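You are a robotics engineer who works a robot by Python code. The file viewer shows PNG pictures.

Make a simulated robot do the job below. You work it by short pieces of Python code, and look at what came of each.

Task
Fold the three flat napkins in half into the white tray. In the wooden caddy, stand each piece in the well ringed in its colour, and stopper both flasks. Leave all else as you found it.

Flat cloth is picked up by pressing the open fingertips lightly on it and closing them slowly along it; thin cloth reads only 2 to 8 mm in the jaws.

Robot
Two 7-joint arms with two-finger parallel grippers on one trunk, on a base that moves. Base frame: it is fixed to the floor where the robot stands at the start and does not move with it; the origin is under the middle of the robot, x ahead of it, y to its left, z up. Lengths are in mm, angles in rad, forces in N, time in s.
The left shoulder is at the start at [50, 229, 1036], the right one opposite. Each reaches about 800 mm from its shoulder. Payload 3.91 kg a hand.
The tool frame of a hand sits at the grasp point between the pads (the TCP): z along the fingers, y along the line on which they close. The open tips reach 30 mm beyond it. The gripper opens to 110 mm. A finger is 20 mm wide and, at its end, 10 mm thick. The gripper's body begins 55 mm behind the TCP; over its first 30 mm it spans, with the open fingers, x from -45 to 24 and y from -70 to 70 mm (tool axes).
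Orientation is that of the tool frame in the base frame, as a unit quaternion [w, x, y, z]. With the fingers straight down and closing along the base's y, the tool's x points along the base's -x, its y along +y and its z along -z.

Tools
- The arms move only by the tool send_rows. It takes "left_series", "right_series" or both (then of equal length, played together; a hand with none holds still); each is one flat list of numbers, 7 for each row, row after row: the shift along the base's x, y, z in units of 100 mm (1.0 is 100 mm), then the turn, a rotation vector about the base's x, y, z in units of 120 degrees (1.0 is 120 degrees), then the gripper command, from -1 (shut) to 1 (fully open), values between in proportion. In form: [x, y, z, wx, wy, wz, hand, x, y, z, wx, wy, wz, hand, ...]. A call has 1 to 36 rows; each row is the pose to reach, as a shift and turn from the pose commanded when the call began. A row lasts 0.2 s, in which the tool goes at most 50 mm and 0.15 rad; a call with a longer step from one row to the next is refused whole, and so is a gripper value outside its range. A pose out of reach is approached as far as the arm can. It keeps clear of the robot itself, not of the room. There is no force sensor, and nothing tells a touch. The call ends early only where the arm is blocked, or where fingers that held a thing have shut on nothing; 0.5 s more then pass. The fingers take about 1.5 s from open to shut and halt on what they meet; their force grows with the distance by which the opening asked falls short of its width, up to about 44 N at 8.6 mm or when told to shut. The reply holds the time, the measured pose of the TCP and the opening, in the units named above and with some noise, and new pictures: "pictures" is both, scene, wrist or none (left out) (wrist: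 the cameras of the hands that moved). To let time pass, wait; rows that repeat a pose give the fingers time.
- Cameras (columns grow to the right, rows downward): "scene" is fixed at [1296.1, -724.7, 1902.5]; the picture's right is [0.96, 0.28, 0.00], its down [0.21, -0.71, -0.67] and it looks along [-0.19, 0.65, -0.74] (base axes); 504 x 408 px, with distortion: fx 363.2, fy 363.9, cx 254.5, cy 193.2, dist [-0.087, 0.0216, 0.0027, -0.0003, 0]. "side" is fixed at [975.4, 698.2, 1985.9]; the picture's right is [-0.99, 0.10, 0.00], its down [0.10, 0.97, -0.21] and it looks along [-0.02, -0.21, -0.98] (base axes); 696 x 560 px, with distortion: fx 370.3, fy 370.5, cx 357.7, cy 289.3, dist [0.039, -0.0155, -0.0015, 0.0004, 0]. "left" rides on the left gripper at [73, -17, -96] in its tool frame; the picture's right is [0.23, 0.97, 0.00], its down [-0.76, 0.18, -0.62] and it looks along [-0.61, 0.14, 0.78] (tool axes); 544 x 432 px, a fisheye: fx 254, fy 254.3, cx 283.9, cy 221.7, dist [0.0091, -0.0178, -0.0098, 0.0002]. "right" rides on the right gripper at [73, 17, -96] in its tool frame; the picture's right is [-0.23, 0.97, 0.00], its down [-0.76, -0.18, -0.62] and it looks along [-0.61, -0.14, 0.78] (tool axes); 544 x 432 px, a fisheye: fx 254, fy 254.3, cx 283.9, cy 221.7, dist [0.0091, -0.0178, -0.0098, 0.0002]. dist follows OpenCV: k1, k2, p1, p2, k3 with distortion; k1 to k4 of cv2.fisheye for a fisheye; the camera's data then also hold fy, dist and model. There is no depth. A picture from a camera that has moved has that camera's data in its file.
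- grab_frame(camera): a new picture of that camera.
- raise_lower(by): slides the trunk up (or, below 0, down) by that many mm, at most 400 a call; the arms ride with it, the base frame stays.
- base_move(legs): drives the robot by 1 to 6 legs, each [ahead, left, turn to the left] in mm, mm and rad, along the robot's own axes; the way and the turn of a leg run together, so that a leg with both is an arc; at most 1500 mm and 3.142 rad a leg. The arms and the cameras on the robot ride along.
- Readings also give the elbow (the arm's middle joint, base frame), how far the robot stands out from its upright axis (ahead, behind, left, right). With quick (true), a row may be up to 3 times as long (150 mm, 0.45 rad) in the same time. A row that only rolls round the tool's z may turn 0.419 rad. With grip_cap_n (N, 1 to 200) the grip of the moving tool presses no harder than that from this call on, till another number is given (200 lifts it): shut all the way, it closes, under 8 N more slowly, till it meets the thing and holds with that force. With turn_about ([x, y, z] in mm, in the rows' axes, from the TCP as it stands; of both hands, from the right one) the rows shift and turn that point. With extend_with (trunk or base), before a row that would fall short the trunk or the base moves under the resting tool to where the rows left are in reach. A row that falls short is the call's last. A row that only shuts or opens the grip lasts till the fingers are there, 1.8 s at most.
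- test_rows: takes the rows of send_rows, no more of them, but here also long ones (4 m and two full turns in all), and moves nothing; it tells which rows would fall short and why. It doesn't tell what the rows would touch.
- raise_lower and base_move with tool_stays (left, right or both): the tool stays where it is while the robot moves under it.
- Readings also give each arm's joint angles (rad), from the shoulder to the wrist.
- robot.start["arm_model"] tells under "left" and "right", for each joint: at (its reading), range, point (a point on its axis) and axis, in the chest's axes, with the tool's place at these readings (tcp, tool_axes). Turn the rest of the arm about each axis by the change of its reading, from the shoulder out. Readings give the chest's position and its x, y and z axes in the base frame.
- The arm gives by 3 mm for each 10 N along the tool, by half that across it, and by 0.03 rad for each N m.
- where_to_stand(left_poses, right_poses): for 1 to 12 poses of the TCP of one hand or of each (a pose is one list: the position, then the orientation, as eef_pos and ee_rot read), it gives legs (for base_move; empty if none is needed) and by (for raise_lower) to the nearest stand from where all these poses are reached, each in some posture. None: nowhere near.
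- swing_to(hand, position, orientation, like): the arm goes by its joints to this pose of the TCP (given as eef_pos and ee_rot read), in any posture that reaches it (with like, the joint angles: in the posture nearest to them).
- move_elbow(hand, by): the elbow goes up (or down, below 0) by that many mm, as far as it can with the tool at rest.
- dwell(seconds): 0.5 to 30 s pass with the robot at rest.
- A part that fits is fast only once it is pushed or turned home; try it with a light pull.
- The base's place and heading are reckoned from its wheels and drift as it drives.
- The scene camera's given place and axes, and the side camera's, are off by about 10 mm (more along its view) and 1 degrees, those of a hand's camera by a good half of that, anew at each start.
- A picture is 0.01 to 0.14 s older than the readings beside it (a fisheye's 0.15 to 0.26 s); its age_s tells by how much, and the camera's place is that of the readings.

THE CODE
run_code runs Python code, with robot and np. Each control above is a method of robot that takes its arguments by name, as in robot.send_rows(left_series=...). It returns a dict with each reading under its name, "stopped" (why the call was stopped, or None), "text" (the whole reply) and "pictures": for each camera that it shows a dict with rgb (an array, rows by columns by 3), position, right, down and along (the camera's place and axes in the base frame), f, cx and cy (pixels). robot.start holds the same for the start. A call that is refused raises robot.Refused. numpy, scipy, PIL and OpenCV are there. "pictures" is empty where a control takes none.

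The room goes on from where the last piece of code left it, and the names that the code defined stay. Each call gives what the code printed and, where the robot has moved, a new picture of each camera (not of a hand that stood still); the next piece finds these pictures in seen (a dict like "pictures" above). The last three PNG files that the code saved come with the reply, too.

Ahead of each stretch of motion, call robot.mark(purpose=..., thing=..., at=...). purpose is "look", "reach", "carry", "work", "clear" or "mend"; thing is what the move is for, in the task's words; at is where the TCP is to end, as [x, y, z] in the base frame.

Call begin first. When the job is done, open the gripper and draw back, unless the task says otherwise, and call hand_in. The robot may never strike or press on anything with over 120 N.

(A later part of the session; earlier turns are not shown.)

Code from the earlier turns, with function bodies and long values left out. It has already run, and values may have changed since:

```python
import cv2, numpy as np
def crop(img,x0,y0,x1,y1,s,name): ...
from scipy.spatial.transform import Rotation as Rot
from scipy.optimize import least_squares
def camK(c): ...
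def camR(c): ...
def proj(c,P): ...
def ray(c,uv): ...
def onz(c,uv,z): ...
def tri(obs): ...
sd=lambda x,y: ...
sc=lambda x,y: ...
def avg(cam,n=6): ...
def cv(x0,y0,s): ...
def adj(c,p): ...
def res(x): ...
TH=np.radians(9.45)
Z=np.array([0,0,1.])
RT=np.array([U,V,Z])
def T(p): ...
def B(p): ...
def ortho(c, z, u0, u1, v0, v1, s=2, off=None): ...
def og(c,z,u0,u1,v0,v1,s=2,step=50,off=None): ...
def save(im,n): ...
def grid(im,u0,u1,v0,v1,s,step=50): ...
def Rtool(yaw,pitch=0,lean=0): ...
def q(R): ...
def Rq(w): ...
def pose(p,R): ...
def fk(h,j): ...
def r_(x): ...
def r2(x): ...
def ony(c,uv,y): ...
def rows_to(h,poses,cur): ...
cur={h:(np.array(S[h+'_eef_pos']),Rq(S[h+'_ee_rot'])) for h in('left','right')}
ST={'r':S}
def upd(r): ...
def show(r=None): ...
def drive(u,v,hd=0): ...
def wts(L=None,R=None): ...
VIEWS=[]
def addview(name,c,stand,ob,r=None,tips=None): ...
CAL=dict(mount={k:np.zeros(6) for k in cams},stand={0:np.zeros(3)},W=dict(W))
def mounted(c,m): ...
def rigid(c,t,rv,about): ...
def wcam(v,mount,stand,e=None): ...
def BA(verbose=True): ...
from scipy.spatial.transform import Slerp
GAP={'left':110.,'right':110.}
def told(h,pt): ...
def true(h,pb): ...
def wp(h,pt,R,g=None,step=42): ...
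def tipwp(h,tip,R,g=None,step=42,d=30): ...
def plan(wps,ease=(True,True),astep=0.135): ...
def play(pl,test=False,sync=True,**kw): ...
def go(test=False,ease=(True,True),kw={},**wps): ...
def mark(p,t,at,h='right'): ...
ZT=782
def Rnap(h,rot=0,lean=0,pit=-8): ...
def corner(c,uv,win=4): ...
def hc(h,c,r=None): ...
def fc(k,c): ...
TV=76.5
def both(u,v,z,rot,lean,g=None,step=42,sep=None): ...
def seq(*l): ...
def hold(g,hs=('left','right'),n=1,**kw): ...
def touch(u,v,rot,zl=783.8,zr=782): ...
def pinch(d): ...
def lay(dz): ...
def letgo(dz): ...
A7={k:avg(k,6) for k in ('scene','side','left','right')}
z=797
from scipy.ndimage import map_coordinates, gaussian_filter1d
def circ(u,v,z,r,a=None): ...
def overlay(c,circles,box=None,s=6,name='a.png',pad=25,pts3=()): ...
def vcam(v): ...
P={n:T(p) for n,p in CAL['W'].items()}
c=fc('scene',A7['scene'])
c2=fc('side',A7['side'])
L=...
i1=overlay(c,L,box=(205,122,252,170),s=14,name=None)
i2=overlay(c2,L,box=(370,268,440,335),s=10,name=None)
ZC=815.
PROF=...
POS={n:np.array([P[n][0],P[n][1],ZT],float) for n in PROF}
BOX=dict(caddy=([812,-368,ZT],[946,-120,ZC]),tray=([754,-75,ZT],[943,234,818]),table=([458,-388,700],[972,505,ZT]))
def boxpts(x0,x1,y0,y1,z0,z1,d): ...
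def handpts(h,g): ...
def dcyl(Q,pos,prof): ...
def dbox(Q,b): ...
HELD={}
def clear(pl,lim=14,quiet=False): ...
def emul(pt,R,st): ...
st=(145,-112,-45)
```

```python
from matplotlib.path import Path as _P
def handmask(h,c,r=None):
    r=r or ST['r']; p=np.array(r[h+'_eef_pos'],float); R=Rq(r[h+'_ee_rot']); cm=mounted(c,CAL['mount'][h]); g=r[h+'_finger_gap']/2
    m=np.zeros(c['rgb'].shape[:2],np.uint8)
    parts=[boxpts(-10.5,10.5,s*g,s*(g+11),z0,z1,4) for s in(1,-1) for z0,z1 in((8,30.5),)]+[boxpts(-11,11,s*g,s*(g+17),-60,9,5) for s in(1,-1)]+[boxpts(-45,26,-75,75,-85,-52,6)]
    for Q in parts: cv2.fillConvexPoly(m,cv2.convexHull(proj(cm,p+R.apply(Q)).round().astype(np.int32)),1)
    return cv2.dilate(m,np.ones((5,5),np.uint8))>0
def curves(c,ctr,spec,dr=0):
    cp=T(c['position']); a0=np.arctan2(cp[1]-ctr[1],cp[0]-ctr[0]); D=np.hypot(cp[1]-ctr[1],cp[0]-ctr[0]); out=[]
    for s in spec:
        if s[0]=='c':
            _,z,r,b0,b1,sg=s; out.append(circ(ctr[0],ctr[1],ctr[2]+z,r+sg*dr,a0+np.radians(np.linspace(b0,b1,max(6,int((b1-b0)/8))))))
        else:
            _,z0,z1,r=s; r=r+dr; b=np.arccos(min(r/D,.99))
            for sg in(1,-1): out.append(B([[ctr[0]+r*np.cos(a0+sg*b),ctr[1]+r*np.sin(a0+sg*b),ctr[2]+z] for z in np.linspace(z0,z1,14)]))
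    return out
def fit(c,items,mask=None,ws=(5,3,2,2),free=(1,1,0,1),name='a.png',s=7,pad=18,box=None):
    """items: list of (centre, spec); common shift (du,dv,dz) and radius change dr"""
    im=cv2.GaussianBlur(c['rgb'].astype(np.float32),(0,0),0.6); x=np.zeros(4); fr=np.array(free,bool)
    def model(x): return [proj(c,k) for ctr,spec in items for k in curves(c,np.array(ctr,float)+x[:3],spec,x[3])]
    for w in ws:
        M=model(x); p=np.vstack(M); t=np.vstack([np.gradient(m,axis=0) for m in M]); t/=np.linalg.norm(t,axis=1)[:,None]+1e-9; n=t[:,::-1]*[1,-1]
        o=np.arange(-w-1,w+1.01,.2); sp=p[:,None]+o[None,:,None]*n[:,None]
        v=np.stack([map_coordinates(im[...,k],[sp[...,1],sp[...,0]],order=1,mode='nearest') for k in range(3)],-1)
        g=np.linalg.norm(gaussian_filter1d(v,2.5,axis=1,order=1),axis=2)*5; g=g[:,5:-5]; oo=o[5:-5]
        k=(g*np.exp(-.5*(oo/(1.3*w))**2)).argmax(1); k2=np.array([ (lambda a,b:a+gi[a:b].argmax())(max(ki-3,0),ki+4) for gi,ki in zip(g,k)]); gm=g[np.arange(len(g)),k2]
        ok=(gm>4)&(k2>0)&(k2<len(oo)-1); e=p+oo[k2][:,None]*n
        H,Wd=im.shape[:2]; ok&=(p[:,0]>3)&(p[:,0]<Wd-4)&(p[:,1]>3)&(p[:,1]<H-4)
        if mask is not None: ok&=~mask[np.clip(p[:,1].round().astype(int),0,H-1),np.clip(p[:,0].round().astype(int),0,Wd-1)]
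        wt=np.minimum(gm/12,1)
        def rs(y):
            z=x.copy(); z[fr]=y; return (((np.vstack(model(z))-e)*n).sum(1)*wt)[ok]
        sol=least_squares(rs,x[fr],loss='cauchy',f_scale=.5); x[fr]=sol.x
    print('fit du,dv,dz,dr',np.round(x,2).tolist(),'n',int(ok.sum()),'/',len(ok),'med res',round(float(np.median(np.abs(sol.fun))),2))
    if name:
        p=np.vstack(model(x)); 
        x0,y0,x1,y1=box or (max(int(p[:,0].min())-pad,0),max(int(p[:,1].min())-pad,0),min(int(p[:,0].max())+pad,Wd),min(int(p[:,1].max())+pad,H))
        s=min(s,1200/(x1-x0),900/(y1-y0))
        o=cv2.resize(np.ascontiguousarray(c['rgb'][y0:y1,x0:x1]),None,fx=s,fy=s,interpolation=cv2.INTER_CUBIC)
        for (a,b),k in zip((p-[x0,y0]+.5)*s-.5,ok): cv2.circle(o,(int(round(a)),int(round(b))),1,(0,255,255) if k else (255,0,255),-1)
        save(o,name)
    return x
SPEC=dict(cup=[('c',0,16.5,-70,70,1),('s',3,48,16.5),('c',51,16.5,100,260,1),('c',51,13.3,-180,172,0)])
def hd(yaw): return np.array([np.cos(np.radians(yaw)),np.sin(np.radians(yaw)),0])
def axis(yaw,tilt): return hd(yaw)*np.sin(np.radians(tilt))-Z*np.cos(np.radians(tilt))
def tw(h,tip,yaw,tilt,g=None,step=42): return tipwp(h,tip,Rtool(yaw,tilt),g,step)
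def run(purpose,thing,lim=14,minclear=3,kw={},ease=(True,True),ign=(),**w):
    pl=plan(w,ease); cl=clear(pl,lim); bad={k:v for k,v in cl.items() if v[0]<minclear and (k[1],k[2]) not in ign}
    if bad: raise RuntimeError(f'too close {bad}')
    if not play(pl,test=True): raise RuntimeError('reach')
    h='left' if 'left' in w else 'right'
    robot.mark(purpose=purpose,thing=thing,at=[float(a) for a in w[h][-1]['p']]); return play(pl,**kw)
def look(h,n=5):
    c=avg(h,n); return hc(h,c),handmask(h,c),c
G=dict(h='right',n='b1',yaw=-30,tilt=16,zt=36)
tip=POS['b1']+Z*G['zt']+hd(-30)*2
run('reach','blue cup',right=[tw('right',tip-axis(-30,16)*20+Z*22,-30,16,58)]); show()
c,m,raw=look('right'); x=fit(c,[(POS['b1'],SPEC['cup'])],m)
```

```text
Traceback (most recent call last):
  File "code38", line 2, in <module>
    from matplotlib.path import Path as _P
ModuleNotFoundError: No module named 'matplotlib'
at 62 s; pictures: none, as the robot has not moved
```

```python
def handmask(h,c,r=None):
    r=r or ST['r']; p=np.array(r[h+'_eef_pos'],float); R=Rq(r[h+'_ee_rot']); cm=mounted(c,CAL['mount'][h]); g=r[h+'_finger_gap']/2
    m=np.zeros(c['rgb'].shape[:2],np.uint8)
    parts=[boxpts(-10.5,10.5,s*g,s*(g+11),z0,z1,4) for s in(1,-1) for z0,z1 in((8,30.5),)]+[boxpts(-11,11,s*g,s*(g+17),-60,9,5) for s in(1,-1)]+[boxpts(-45,26,-75,75,-85,-52,6)]
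    for Q in parts: cv2.fillConvexPoly(m,cv2.convexHull(proj(cm,p+R.apply(Q)).round().astype(np.int32)),1)
    return cv2.dilate(m,np.ones((5,5),np.uint8))>0
def curves(c,ctr,spec,dr=0):
    cp=T(c['position']); a0=np.arctan2(cp[1]-ctr[1],cp[0]-ctr[0]); D=np.hypot(cp[1]-ctr[1],cp[0]-ctr[0]); out=[]
    for s in spec:
        if s[0]=='c':
            _,z,r,b0,b1,sg=s; out.append(circ(ctr[0],ctr[1],ctr[2]+z,r+sg*dr,a0+np.radians(np.linspace(b0,b1,max(6,int((b1-b0)/8))))))
        else:
            _,z0,z1,r=s; r=r+dr; b=np.arccos(min(r/D,.99))
            for sg in(1,-1): out.append(B([[ctr[0]+r*np.cos(a0+sg*b),ctr[1]+r*np.sin(a0+sg*b),ctr[2]+z] for z in np.linspace(z0,z1,14)]))
    return out
def fit(c,items,mask=None,ws=(5,3,2,2),free=(1,1,0,1),name='a.png',s=7,pad=18,box=None):
    """items: list of (centre, spec); common shift (du,dv,dz) and radius change dr"""
    im=cv2.GaussianBlur(c['rgb'].astype(np.float32),(0,0),0.6); x=np.zeros(4); fr=np.array(free,bool)
    def model(x): return [proj(c,k) for ctr,spec in items for k in curves(c,np.array(ctr,float)+x[:3],spec,x[3])]
    for w in ws:
        M=model(x); p=np.vstack(M); t=np.vstack([np.gradient(m,axis=0) for m in M]); t/=np.linalg.norm(t,axis=1)[:,None]+1e-9; n=t[:,::-1]*[1,-1]
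        o=np.arange(-w-1,w+1.01,.2); sp=p[:,None]+o[None,:,None]*n[:,None]
        v=np.stack([map_coordinates(im[...,k],[sp[...,1],sp[...,0]],order=1,mode='nearest') for k in range(3)],-1)
        g=np.linalg.norm(gaussian_filter1d(v,2.5,axis=1,order=1),axis=2)*5; g=g[:,5:-5]; oo=o[5:-5]
        k=(g*np.exp(-.5*(oo/(1.3*w))**2)).argmax(1); k2=np.array([ (lambda a,b:a+gi[a:b].argmax())(max(ki-3,0),ki+4) for gi,ki in zip(g,k)]); gm=g[np.arange(len(g)),k2]
        ok=(gm>3)&(k2>0)&(k2<len(oo)-1); e=p+oo[k2][:,None]*n
        H,Wd=im.shape[:2]; ok&=(p[:,0]>3)&(p[:,0]<Wd-4)&(p[:,1]>3)&(p[:,1]<H-4)
        if mask is not None: ok&=~mask[np.clip(p[:,1].round().astype(int),0,H-1),np.clip(p[:,0].round().astype(int),0,Wd-1)]
        wt=np.minimum(gm/12,1)
        def rs(y):
            z=x.copy(); z[fr]=y; return (((np.vstack(model(z))-e)*n).sum(1)*wt)[ok]
        sol=least_squares(rs,x[fr],loss='cauchy',f_scale=.5); x[fr]=sol.x
    print('fit du,dv,dz,dr',np.round(x,2).tolist(),'n',int(ok.sum()),'/',len(ok),'med res',round(float(np.median(np.abs(sol.fun))),2))
    if name:
        p=np.vstack(model(x)); 
        x0,y0,x1,y1=box or (max(int(p[:,0].min())-pad,0),max(int(p[:,1].min())-pad,0),min(int(p[:,0].max())+pad,Wd),min(int(p[:,1].max())+pad,H))
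        s=min(s,1200/(x1-x0),900/(y1-y0))
        o=cv2.resize(np.ascontiguousarray(c['rgb'][y0:y1,x0:x1]),None,fx=s,fy=s,interpolation=cv2.INTER_CUBIC)
        for (a,b),k in zip((p-[x0,y0]+.5)*s-.5,ok): cv2.circle(o,(int(round(a)),int(round(b))),1,(0,255,255) if k else (255,0,255),-1)
        save(o,name)
    return x
SPEC=dict(cup=[('c',0,16.5,-70,70,1),('s',3,48,16.5),('c',51,16.5,100,260,1),('c',51,13.3,-180,172,0)])
def hd(yaw): return np.array([np.cos(np.radians(yaw)),np.sin(np.radians(yaw)),0])
def axis(yaw,tilt): return hd(yaw)*np.sin(np.radians(tilt))-Z*np.cos(np.radians(tilt))
def tw(h,tip,yaw,tilt,g=None,step=42): return tipwp(h,tip,Rtool(yaw,tilt),g,step)
def run(purpose,thing,lim=14,minclear=3,kw={},ease=(True,True),ign=(),**w):
    pl=plan(w,ease); cl=clear(pl,lim); bad={k:v for k,v in cl.items() if v[0]<minclear and (k[1],k[2]) not in ign}
    if bad: raise RuntimeError(f'too close {bad}')
    if not play(pl,test=True): raise RuntimeError('reach')
    h='left' if 'left' in w else 'right'
    robot.mark(purpose=purpose,thing=thing,at=[float(a) for a in w[h][-1]['p']]); return play(pl,**kw)
def look(h,n=5):
    c=avg(h,n); return hc(h,c),handmask(h,c),c
tip=POS['b1']+Z*36+hd(-30)*2
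run('reach','blue cup',right=[tw('right',tip-axis(-30,16)*15+Z*22,-30,16,58)]); show()
c,m,raw=look('right'); x=fit(c,[(POS['b1'],SPEC['cup'])],m)
```

```text
close: {}
10 rows: every row is in reach
right meas-cmd [-0.9 -0.1  0.1] rot [-0.003, -0.001, 0.003] gap 58.8 at [510.3 -80.  883.4]
t 64.6 stopped None base [166.0, 80.2, 0.117] chest [164.2, 78.0, 1035.8]
left T [760.5 180.9 893.9] gap 24.5 z [0.423, -0.134, -0.896] y [-0.905, -0.012, -0.426] j [1.806, 0.658, -1.813, 1.609, -1.693, 1.114, -0.545] elb [ 492.9  439.8 1091.1]
right T [513.1 -79.4 883.4] gap 58.8 z [0.24, -0.14, -0.961] y [0.497, 0.868, -0.002] j [1.96, 0.583, -1.829, 2.306, -1.59, 1.487, -0.97] elb [ 459.6 -346.2 1132.9]
fit du,dv,dz,dr [-0.25, 0.83, 0.0, -1.83] n 91 / 109 med res 0.67
at 65 s; pictures: scene, right, side, a.png
```

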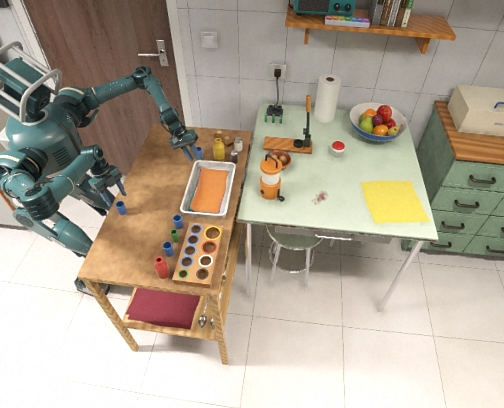

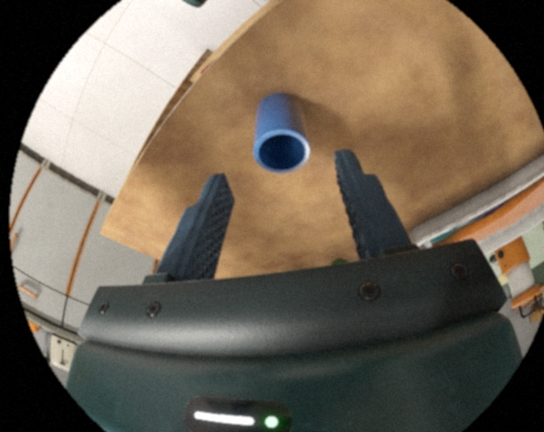

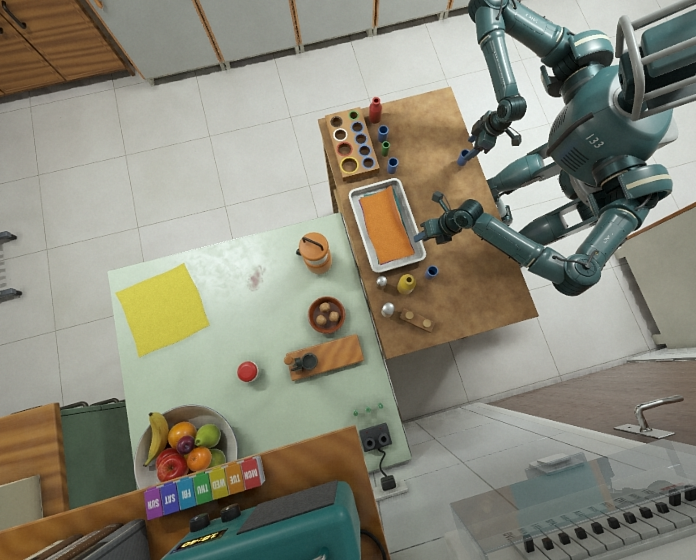

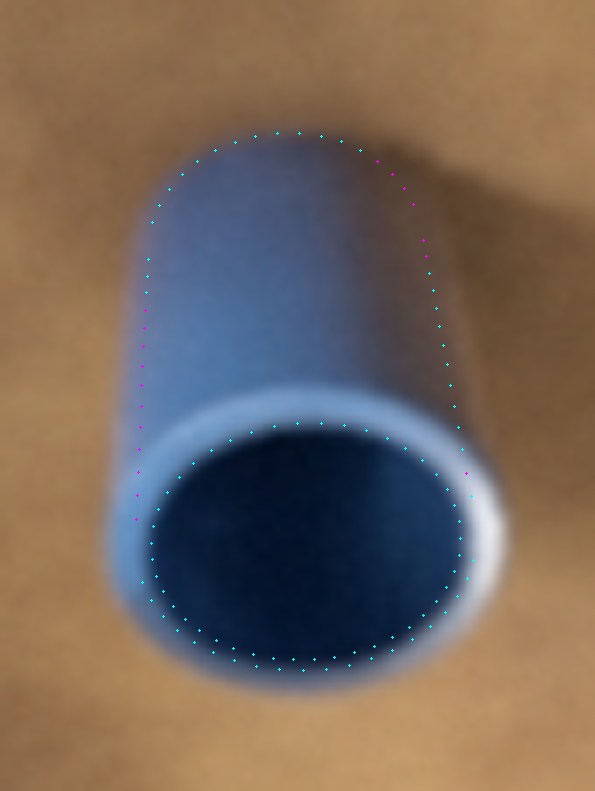

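```python
SPEC['cup']=[('c',0,16.5,-70,70,1),('s',3,48,16.5),('c',51,13.3,-180,172,0)]
x=fit(c,[(POS['b1'],SPEC['cup'])],m,ws=(3,2,1.5),free=(1,1,0,0),name='b.png'); POS['b1'][:2]+=x[:2]
def piecepts(n):
    return np.vstack([np.stack([r*np.cos(a),r*np.sin(a),z],1) for z0,z1,r in PROF[n] for a,z in [[k.ravel() for k in np.meshgrid(np.linspace(0,2*np.pi,24,endpoint=False),np.linspace(z0,z1,max(2,int((z1-z0)/5))))]]])
def grip(h,n,cap=18):
    r=play({h:[(cur[h][0],cur[h][1],0)]},grip_cap_n=cap)
    p=true(h,r[h+'_eef_pos']); R=RT@Rq(r[h+'_ee_rot']).as_matrix()
    o=R.T@(POS[n]-p); o[1]=0   # centred by the jaws
    HELD[h]=dict(name=n,o=o,Rz=R.T,w=r[h+'_finger_gap']+1); HELD[h]['pts']=piecepts(n)@R+o
    print('held',n,'bottom in tool',o); return r
tip=POS['b1']+Z*36+hd(-30)*2
run('reach','blue cup',right=[tw('right',tip,-30,16,50,step=16)])
grip('right','b1')
c,m,raw=look('right'); x=fit(c,[(POS['b1'],SPEC['cup'])],m,ws=(3,2,1.5),free=(1,1,0,0))
```

```text
fit du,dv,dz,dr [0.55, -0.4, 0.0, 0.0] n 70 / 89 med res 0.42
close: {('right', 'fing', 'b1'): (8.5, 4)}
4 rows: every row is in reach
right meas-cmd [-0.7 -0.3  0.1] rot [-0.002, -0.004, 0.003] gap 51.1 at [514.6 -82.7 846.9]
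right meas-cmd [-0.9 -0.  -0.1] rot [-0.002, -0.003, 0.003] gap 33.4 at [514.4 -82.4 846.7]
held b1 bottom in tool [11.3  0.  64.1]
fit du,dv,dz,dr [-0.25, -0.38, 0.0, 0.0] n 50 / 89 med res 0.41
at 67 s; pictures: scene, right, side, b.png, a.png
```

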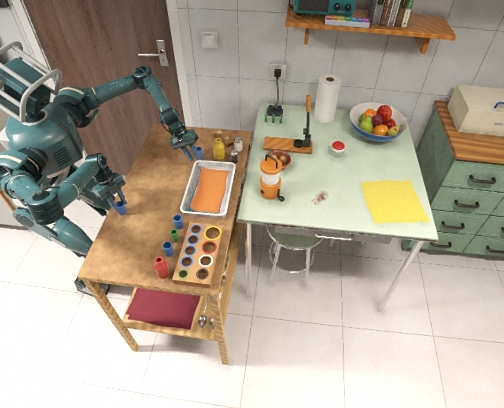

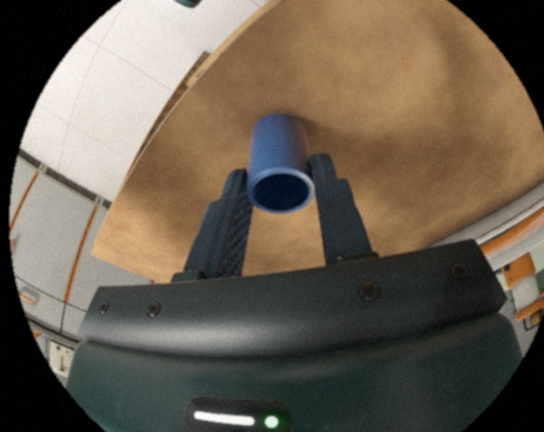

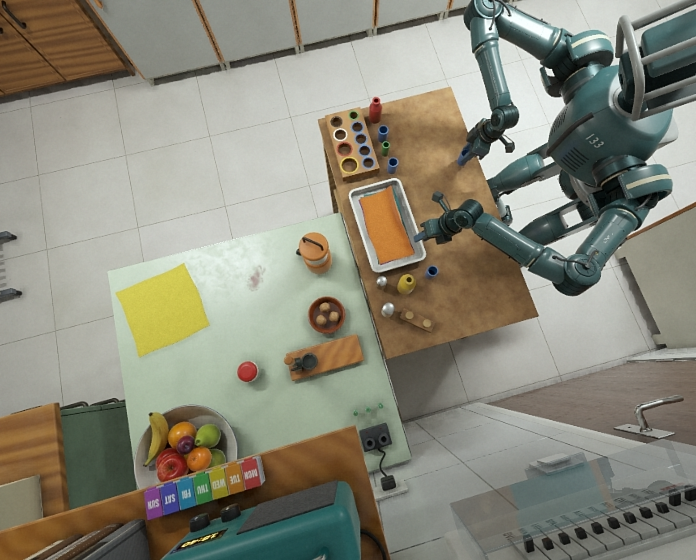

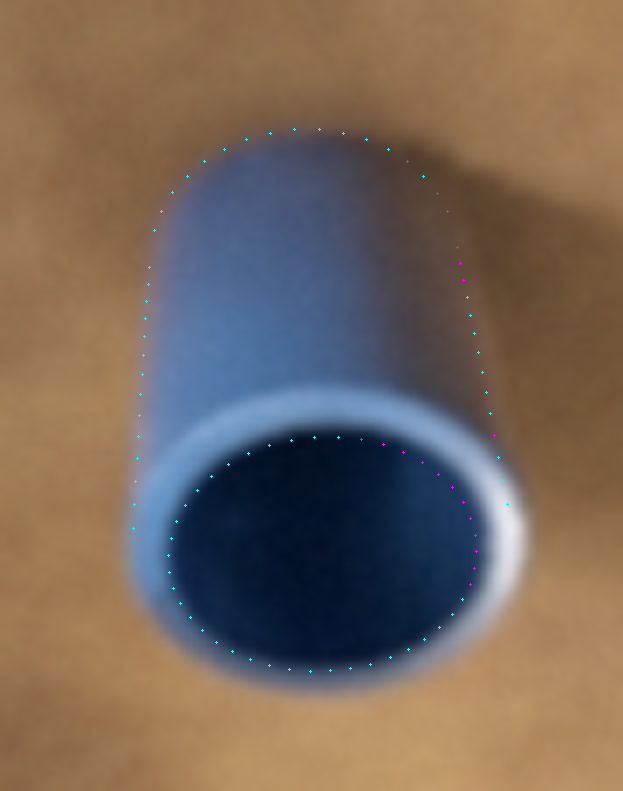

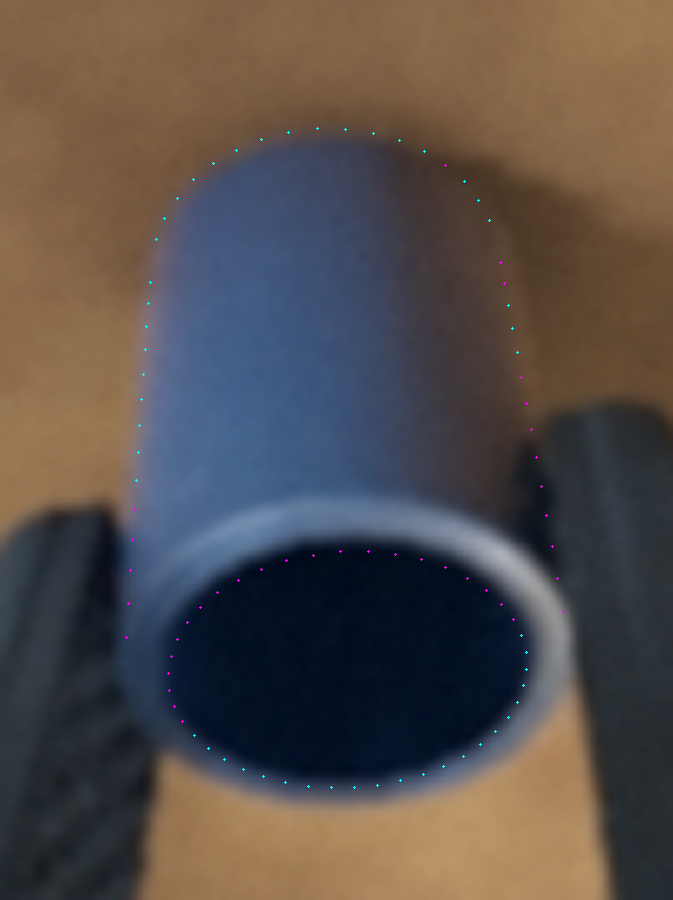

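```python
SPEC['cup']=[('c',0,17,-70,70,1),('s',3,47,17),('c',50,13.8,-180,172,0)]
for n in('b1','b2','b3','b4'): PROF[n]=[(0,51,17)]
WELL={n:np.array([P[n][0],P[n][1],ZC]) for n in P if n[0]=='w'}
WR=dict(wb1=19,wb2=19,wb3=19,wb4=19,wg=14.5,wk=17.5,ww=21,wr=22.5,wy=28)
def pw(h,bot,yaw,tilt,step=42,g=None):
    R=Rtool(yaw,tilt); return wp(h,np.array(bot,float)-RT@R.apply(HELD[h]['o']),R,g,step)
def heldpos(h,r=None):
    r=r or ST['r']; return true(h,r[h+'_eef_pos'])+RT@Rq(r[h+'_ee_rot']).apply(HELD[h]['o'])
w=WELL['wb4']
run('carry','blue cup',right=[pw('right',POS['b1']+[6,0,25],-30,16,22),pw('right',[600,-100,850],-22,16),pw('right',[815,-147,853],-8,16),pw('right',w+Z*20,-8,16,22)]); show()
c,m,raw=look('right'); hp=heldpos('right'); print('held',hp,'well',w)
x=fit(c,[(hp,SPEC['cup'])],m,ws=(3,2,1.5),free=(1,1,0,0))
overlay(c,[(*WELL[n],WR[n]) for n in('wb4','wb3','wb2','wy','wr')]+[(*WELL[n],WR[n]+5) for n in('wb4',)],s=5,name='b.png');
```

```text
close: {('right', 'held', 'table'): (3.4, 1)}
12 rows: every row is in reach
right meas-cmd [-0.4 -0.1 -0.2] rot [-0.004, -0.003, 0.002] gap 33.4 at [ 838.  -150.   899.5]
t 70.2 stopped None base [166.0, 80.2, 0.117] chest [164.2, 78.0, 1036.0]
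left T [760.5 180.9 893.8] gap 24.5 z [0.423, -0.134, -0.896] y [-0.905, -0.012, -0.426] j [1.805, 0.658, -1.813, 1.609, -1.693, 1.112, -0.543] elb [ 492.9  439.8 1091.1]
right T [ 840.9 -149.2  899.5] gap 33.4 z [0.276, -0.042, -0.96] y [0.137, 0.991, -0.004] j [1.731, 0.279, -1.775, 0.81, -1.517, 1.333, -2.513] elb [ 512.4 -259.7 1080. ]
held [ 844.9 -151.2  834.8] well [ 845.1 -150.9  815. ]
fit du,dv,dz,dr [0.28, 0.55, 0.0, 0.0] n 67 / 89 med res 0.12
b.png (122, 62, 351, 240) 5
at 70 s; pictures: scene, right, side, a.png, b.png
```

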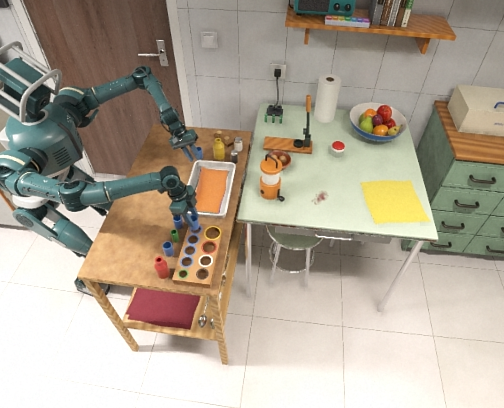

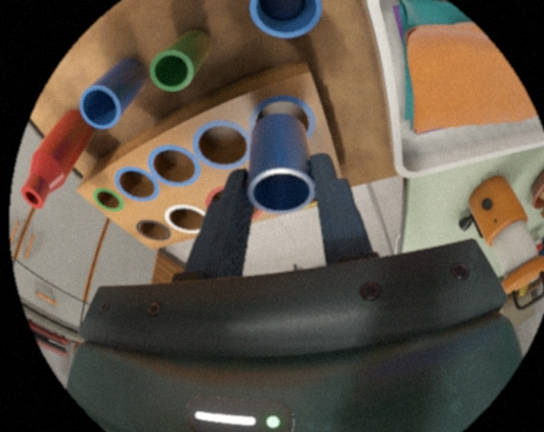

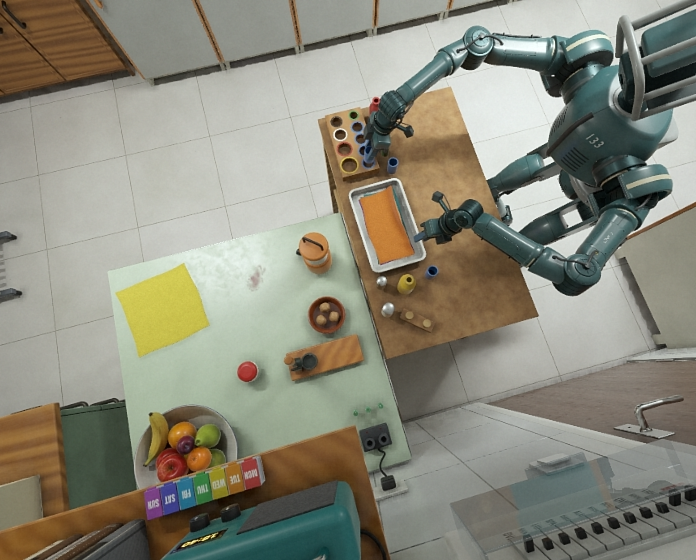

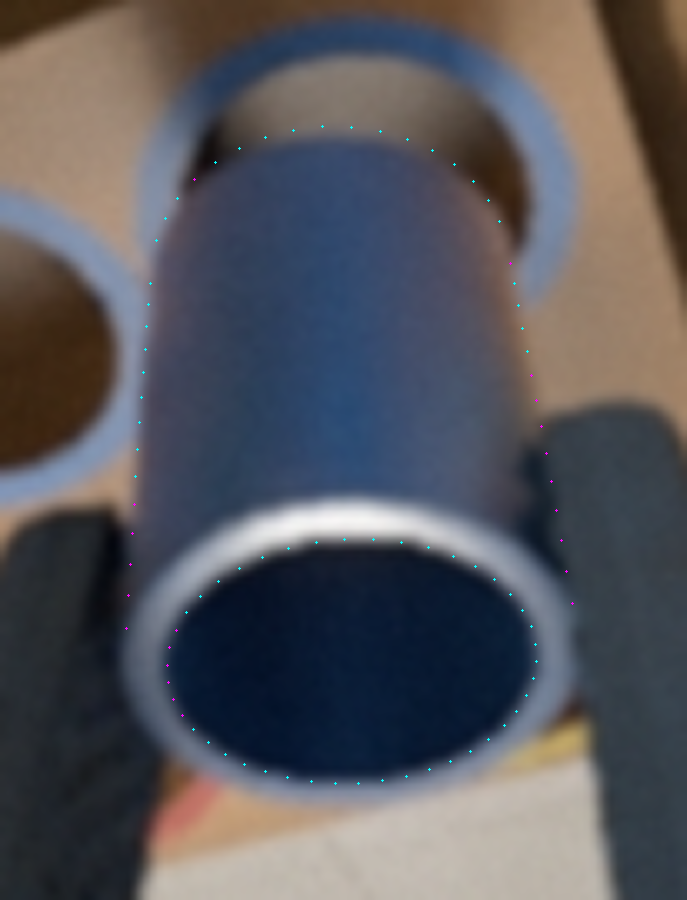

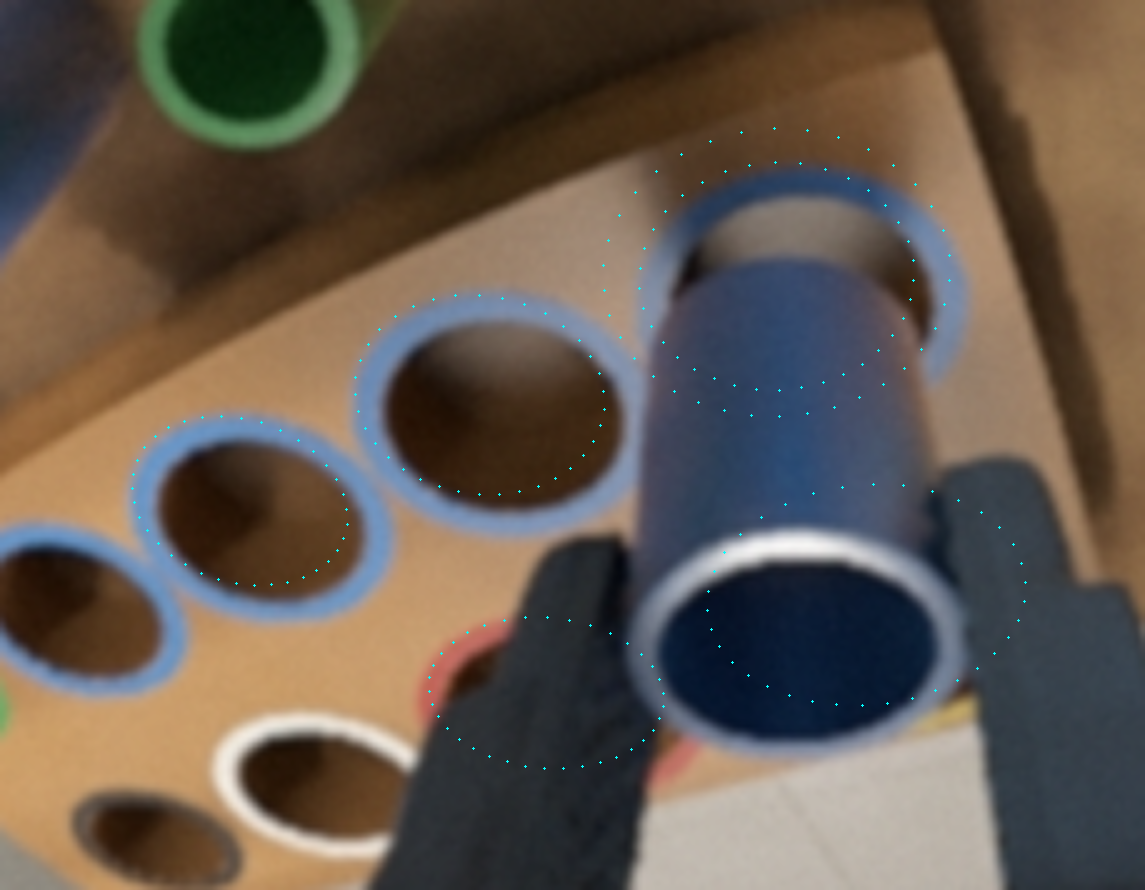

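```python
def gfit(c,model,x0,mask=None,ws=(5,3,2,1.5),prior=None,name='a.png',s=7,pad=14,gmin=3):
    """model(x) -> list of Nx3 curves (base axes)"""
    im=cv2.GaussianBlur(c['rgb'].astype(np.float32),(0,0),0.6); x=np.array(x0,float); H,Wd=im.shape[:2]
    pm=lambda x:[proj(c,k) for k in model(x)]
    for w in ws:
        M=pm(x); p=np.vstack(M); t=np.vstack([np.gradient(m,axis=0) for m in M]); t/=np.linalg.norm(t,axis=1)[:,None]+1e-9; n=t[:,::-1]*[1,-1]
        o=np.arange(-w-1,w+1.01,.2); sp=p[:,None]+o[None,:,None]*n[:,None]
        v=np.stack([map_coordinates(im[...,k],[sp[...,1],sp[...,0]],order=1,mode='nearest') for k in range(3)],-1)
        g=np.linalg.norm(gaussian_filter1d(v,2.5,axis=1,order=1),axis=2)*5; g=g[:,5:-5]; oo=o[5:-5]
        k=(g*np.exp(-.5*(oo/(1.3*w))**2)).argmax(1); k2=np.array([max(ki-3,0)+gi[max(ki-3,0):ki+4].argmax() for gi,ki in zip(g,k)]); gm=g[np.arange(len(g)),k2]
        ok=(gm>gmin)&(k2>0)&(k2<len(oo)-1)&(p[:,0]>3)&(p[:,0]<Wd-4)&(p[:,1]>3)&(p[:,1]<H-4); e=p+oo[k2][:,None]*n
        if mask is not None: ok&=~mask[np.clip(p[:,1].round().astype(int),0,H-1),np.clip(p[:,0].round().astype(int),0,Wd-1)]
        wt=np.minimum(gm/10,1)
        def rs(y):
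            r=(((np.vstack(pm(y))-e)*n).sum(1)*wt)[ok]
            return r if prior is None else np.r_[r,np.repeat((y-np.array(x0))/np.array(prior),16)*0.12]
        sol=least_squares(rs,x,loss='cauchy',f_scale=.5); x=sol.x
    print('gfit',np.round(x,2).tolist(),'n',int(ok.sum()),'/',len(ok),'med',round(float(np.median(np.abs(sol.fun[:ok.sum()]))),2))
    if name:
        p=np.vstack(pm(x)); x0_,y0,x1,y1=(max(int(p[:,0].min())-pad,0),max(int(p[:,1].min())-pad,0),min(int(p[:,0].max())+pad,Wd),min(int(p[:,1].max())+pad,H))
        s=min(s,1200/(x1-x0_),850/(y1-y0))
        o=cv2.resize(np.ascontiguousarray(c['rgb'][y0:y1,x0_:x1]),None,fx=s,fy=s,interpolation=cv2.INTER_CUBIC)
        for (a,b),k in zip((p-[x0_,y0]+.5)*s-.5,ok): cv2.circle(o,(int(round(a)),int(round(b))),1,(0,255,255) if k else (255,0,255),-1)
        save(o,name)
    return x
def piecemask(c,m,extra={}):
    m=m.astype(np.uint8).copy()
    for n,p in {**POS,**extra}.items():
        for z0,z1,r in PROF[n]:
            Q=np.vstack([circ(p[0],p[1],p[2]+z,r+1) for z in(z0,z1)])
            if ((Q-c['position'])@c['along']).min()<5: continue
            cv2.fillConvexPoly(m,cv2.convexHull(proj(c,Q).round().astype(np.int32)),1)
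    return m>0
AA=np.linspace(0,2*np.pi,48,endpoint=False)
m2=piecemask(c,m,{'b1':hp})
cen={}
for n in('wb4','wb3','wb2','wb1'):
    w=WELL[n]
    x=gfit(c,lambda x:[circ(w[0]+x[0],w[1]+x[1],ZC,r,AA) for r in x[2:4]],[4,2.5,18.3,23.5],m2,ws=(2.5,2,1.5),prior=[5,5,1,1],name=None); print(n,w[:2]+x[:2])
ns=['wb4','wb3','wb2','wb1']
x=gfit(c,lambda x:[circ(845.9+x[0]+x[5]*(i*48.2),-150.9-48.2*i+x[1],ZC+x[2],r,AA) for i in range(4) for r in x[3:5]],[3,2.5,0,18.3,23.5,0],m2,ws=(2.5,2,1.5),prior=[5,5,4,1,1,.02])
c1=c; m1=m
xx=gfit(c,lambda x:curves(c,hp+[x[0],x[1],0],[('c',0,x[2],-70,70,1),('s',3,47,x[3]),('c',50,x[4],-180,172,0),('c',50,x[3],-60,60,0)]),[0,0,16,17,13.8],m,ws=(2,1.5),name='b.png')
```

```text
gfit [6.12, 1.44, 18.8, 23.42] n 53 / 96 med 0.11
wb4 [ 851.3 -149.4]
gfit [5.24, 1.33, 18.52, 23.5] n 80 / 96 med 0.11
wb3 [ 851.7 -197.8]
gfit [5.45, 0.54, 18.37, 23.6] n 96 / 96 med 0.12
wb2 [ 852.  -246.3]
gfit [5.59, 0.4, 18.23, 23.69] n 96 / 96 med 0.17
wb1 [ 852.3 -295. ]
gfit [4.79, 1.77, 1.05, 18.31, 23.39, 0.01] n 323 / 384 med 0.16
gfit [0.15, 0.51, 16.07, 16.94, 13.88] n 77 / 104 med 0.12
at 70 s; pictures: a.png, b.png
```

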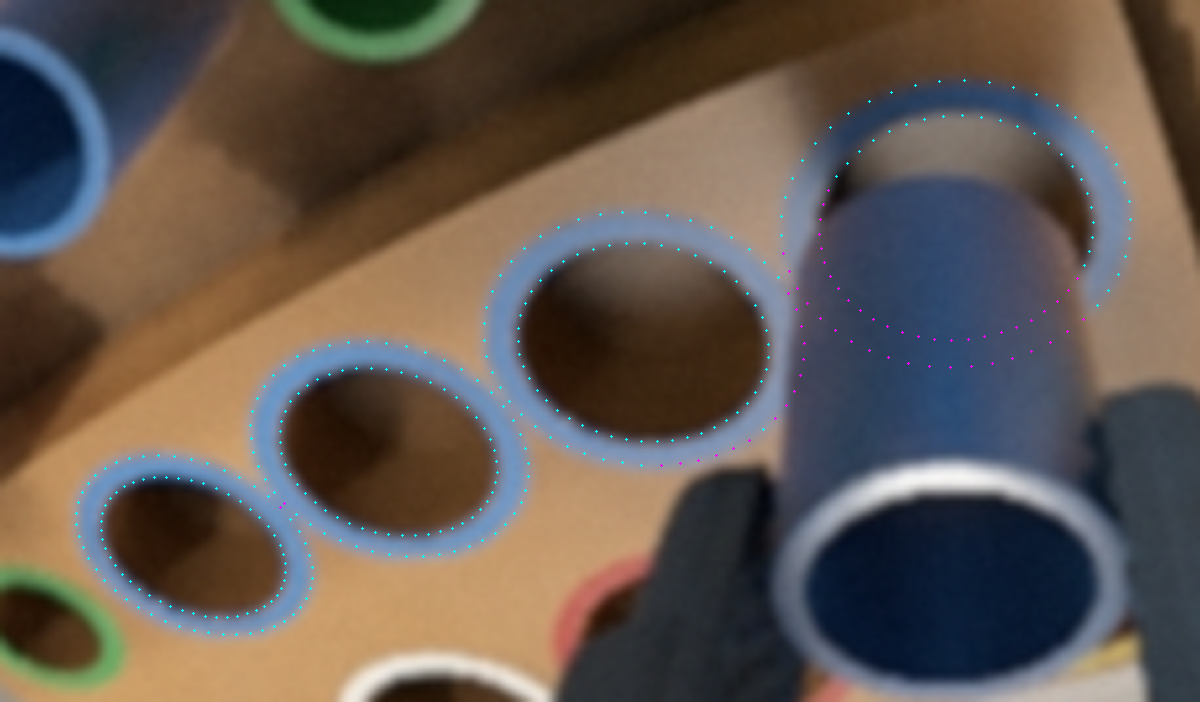

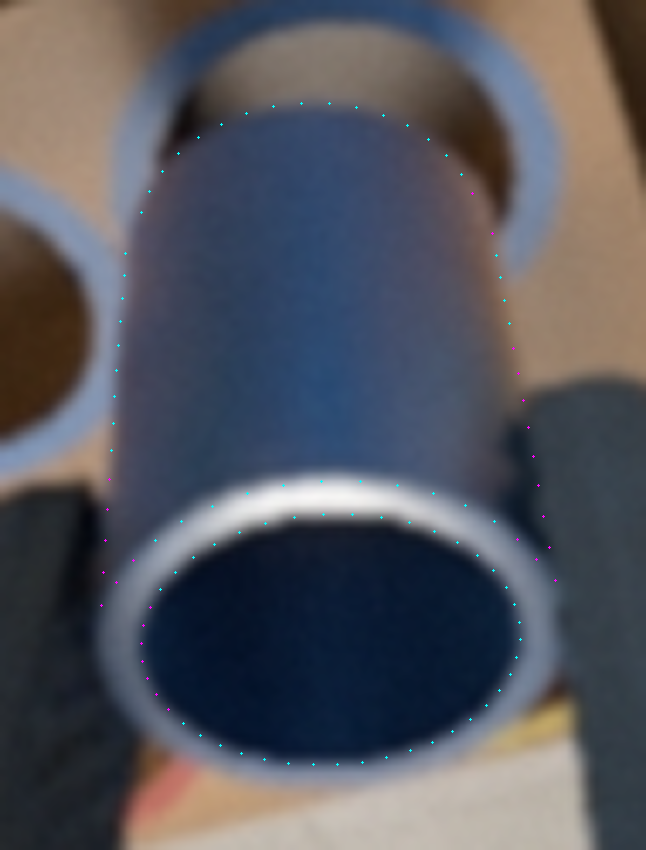

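```python
def nudge(h,steps,purpose=None,thing=None,g=None,ease=(False,False),**kw):
    """steps: list of (shift in table axes from the commanded pose, mm per row)"""
    w=[dict(p=cur[h][0]+B(d),R=cur[h][1],g=g,step=s) for d,s in steps]
    if purpose: robot.mark(purpose=purpose,thing=thing,at=[float(a) for a in w[-1]['p']])
    r=play(plan({h:w},ease),**kw); return T(np.array(r[h+'_eef_pos'])-cur[h][0])
d=nudge('right',[([5.2,1.5,-13],8),([5.2,1.5,-24],5)],'carry','blue cup')
if d[2]<0.8:
    d=nudge('right',[([0,0,-18],9),([0,0,-24],4)]); print(heldpos('right'))
c,m,raw=look('right',3); crop(c['rgb'],200,70,370,240,5,'a.png')
```

```text
right meas-cmd [-0.8 -0.2 -0.6] rot [-0.005, 0.001, 0.0] gap 33.4 at [ 842.8 -148.6  875.1]
right meas-cmd [-1.  -0.   9.8] rot [-0.003, -0.012, 0.001] gap 33.4 at [ 842.6 -148.5  861.5]
[ 850.1 -149.6  796.9]
at 72 s; pictures: scene, right, side, a.png
```

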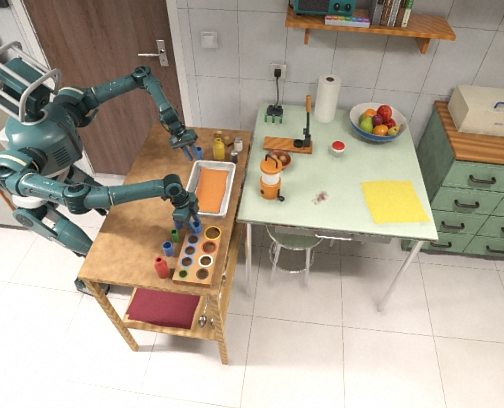

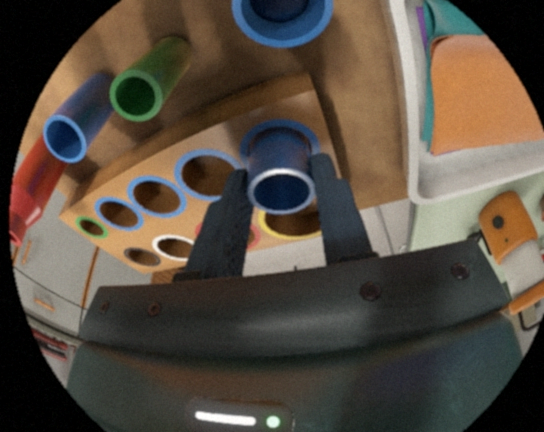

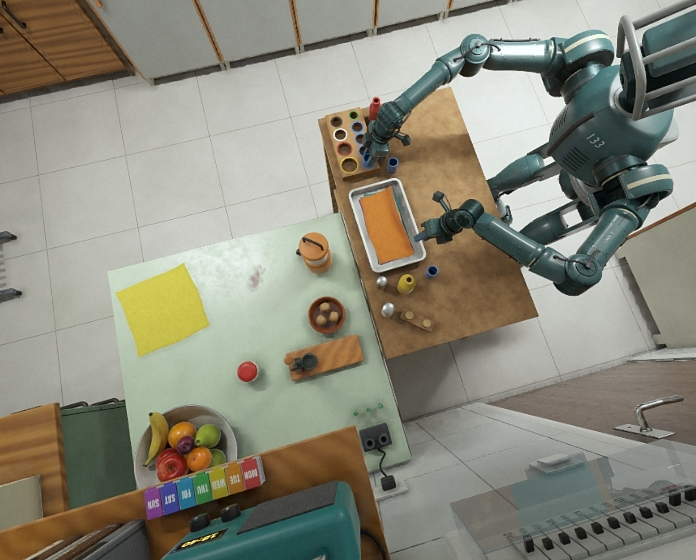

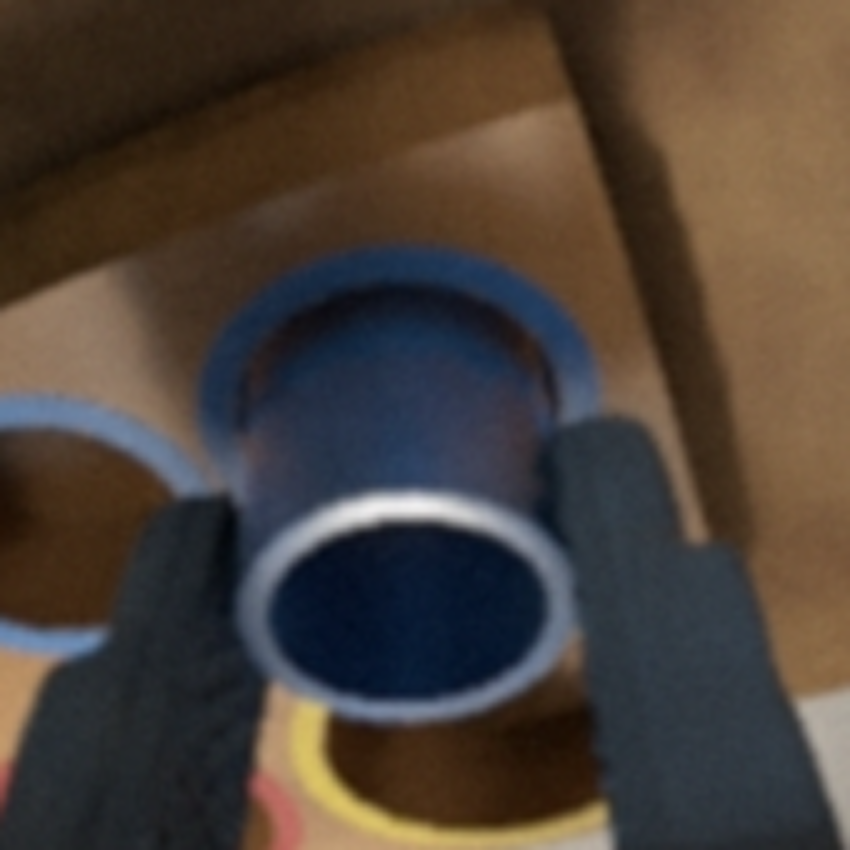

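```python
cs=[(851.2,-149.2-48.2*i) for i in range(4)]
c1b=dict(c1); c1b['rgb']=np.clip((c1['rgb']/255.)**0.6*255,0,255).astype(np.uint8)
i1=overlay(c1b,[(*k,797,18.4) for k in cs[1:]],box=(110,110,260,210),s=8,name=None)
i2=overlay(c1b,[(*k,787,18.4) for k in cs[1:]],box=(110,110,260,210),s=8,name=None)
save(np.vstack([i1,i2]),'a.png')
```

```text
at 72 s; pictures: a.png
```

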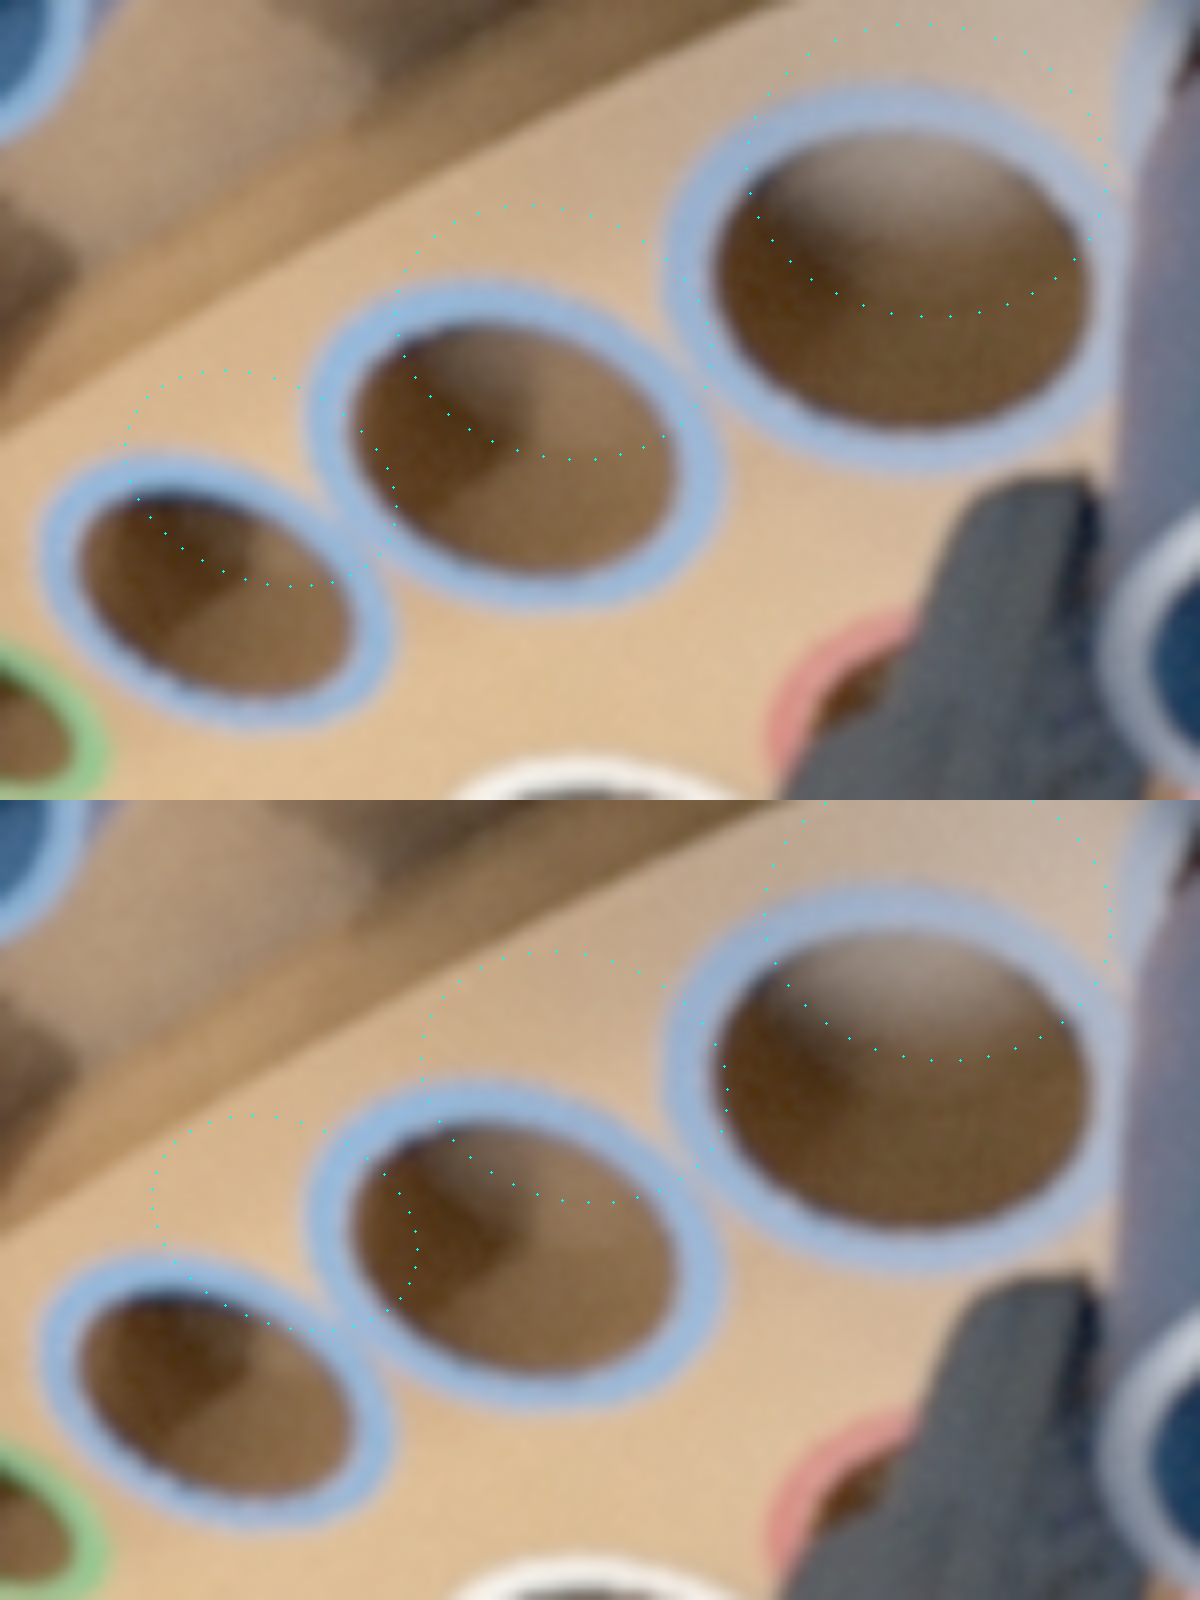

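```python
ZF=796.5
def release(h,thing,well,d,g,up=42,back=10,yaw=0):
    n=HELD[h]['name']; p0,R=cur[h]; p1=p0+B([0,0,max(d[2],0)])
    pe=p1+B(Z*up-hd(yaw)*back)
    robot.mark(purpose='clear',thing=thing,at=[float(a) for a in pe])
    pl=([(p1,R,0)] if d[2]>2.5 else [])+[(p1,R,g),(p1+B(Z*9),R,g),(p1+B(Z*26-hd(yaw)*back*.4),R,g),(pe,R,g)]
    r=play({h:pl}); HELD.pop(h)
    if well is not None: POS[n]=np.array([well[0],well[1],ZF])
    return r
release('right','blue cup',WELL['wb4'],d,48,yaw=-8)
c,m,raw=look('right',3); x=fit(c,[(np.array([850.8,-149.2,ZF+1]),SPEC['cup'][1:])],m,ws=(3,2,1.5),free=(1,1,1,0))
```

```text
right meas-cmd [-0.  -0.1  0.5] rot [0.004, -0.002, -0.0] gap 48.5 at [ 833.7 -147.2  904. ]
fit du,dv,dz,dr [0.24, -0.72, -1.98, 0.0] n 60 / 72 med res 0.12
at 74 s; pictures: scene, right, side, a.png
```

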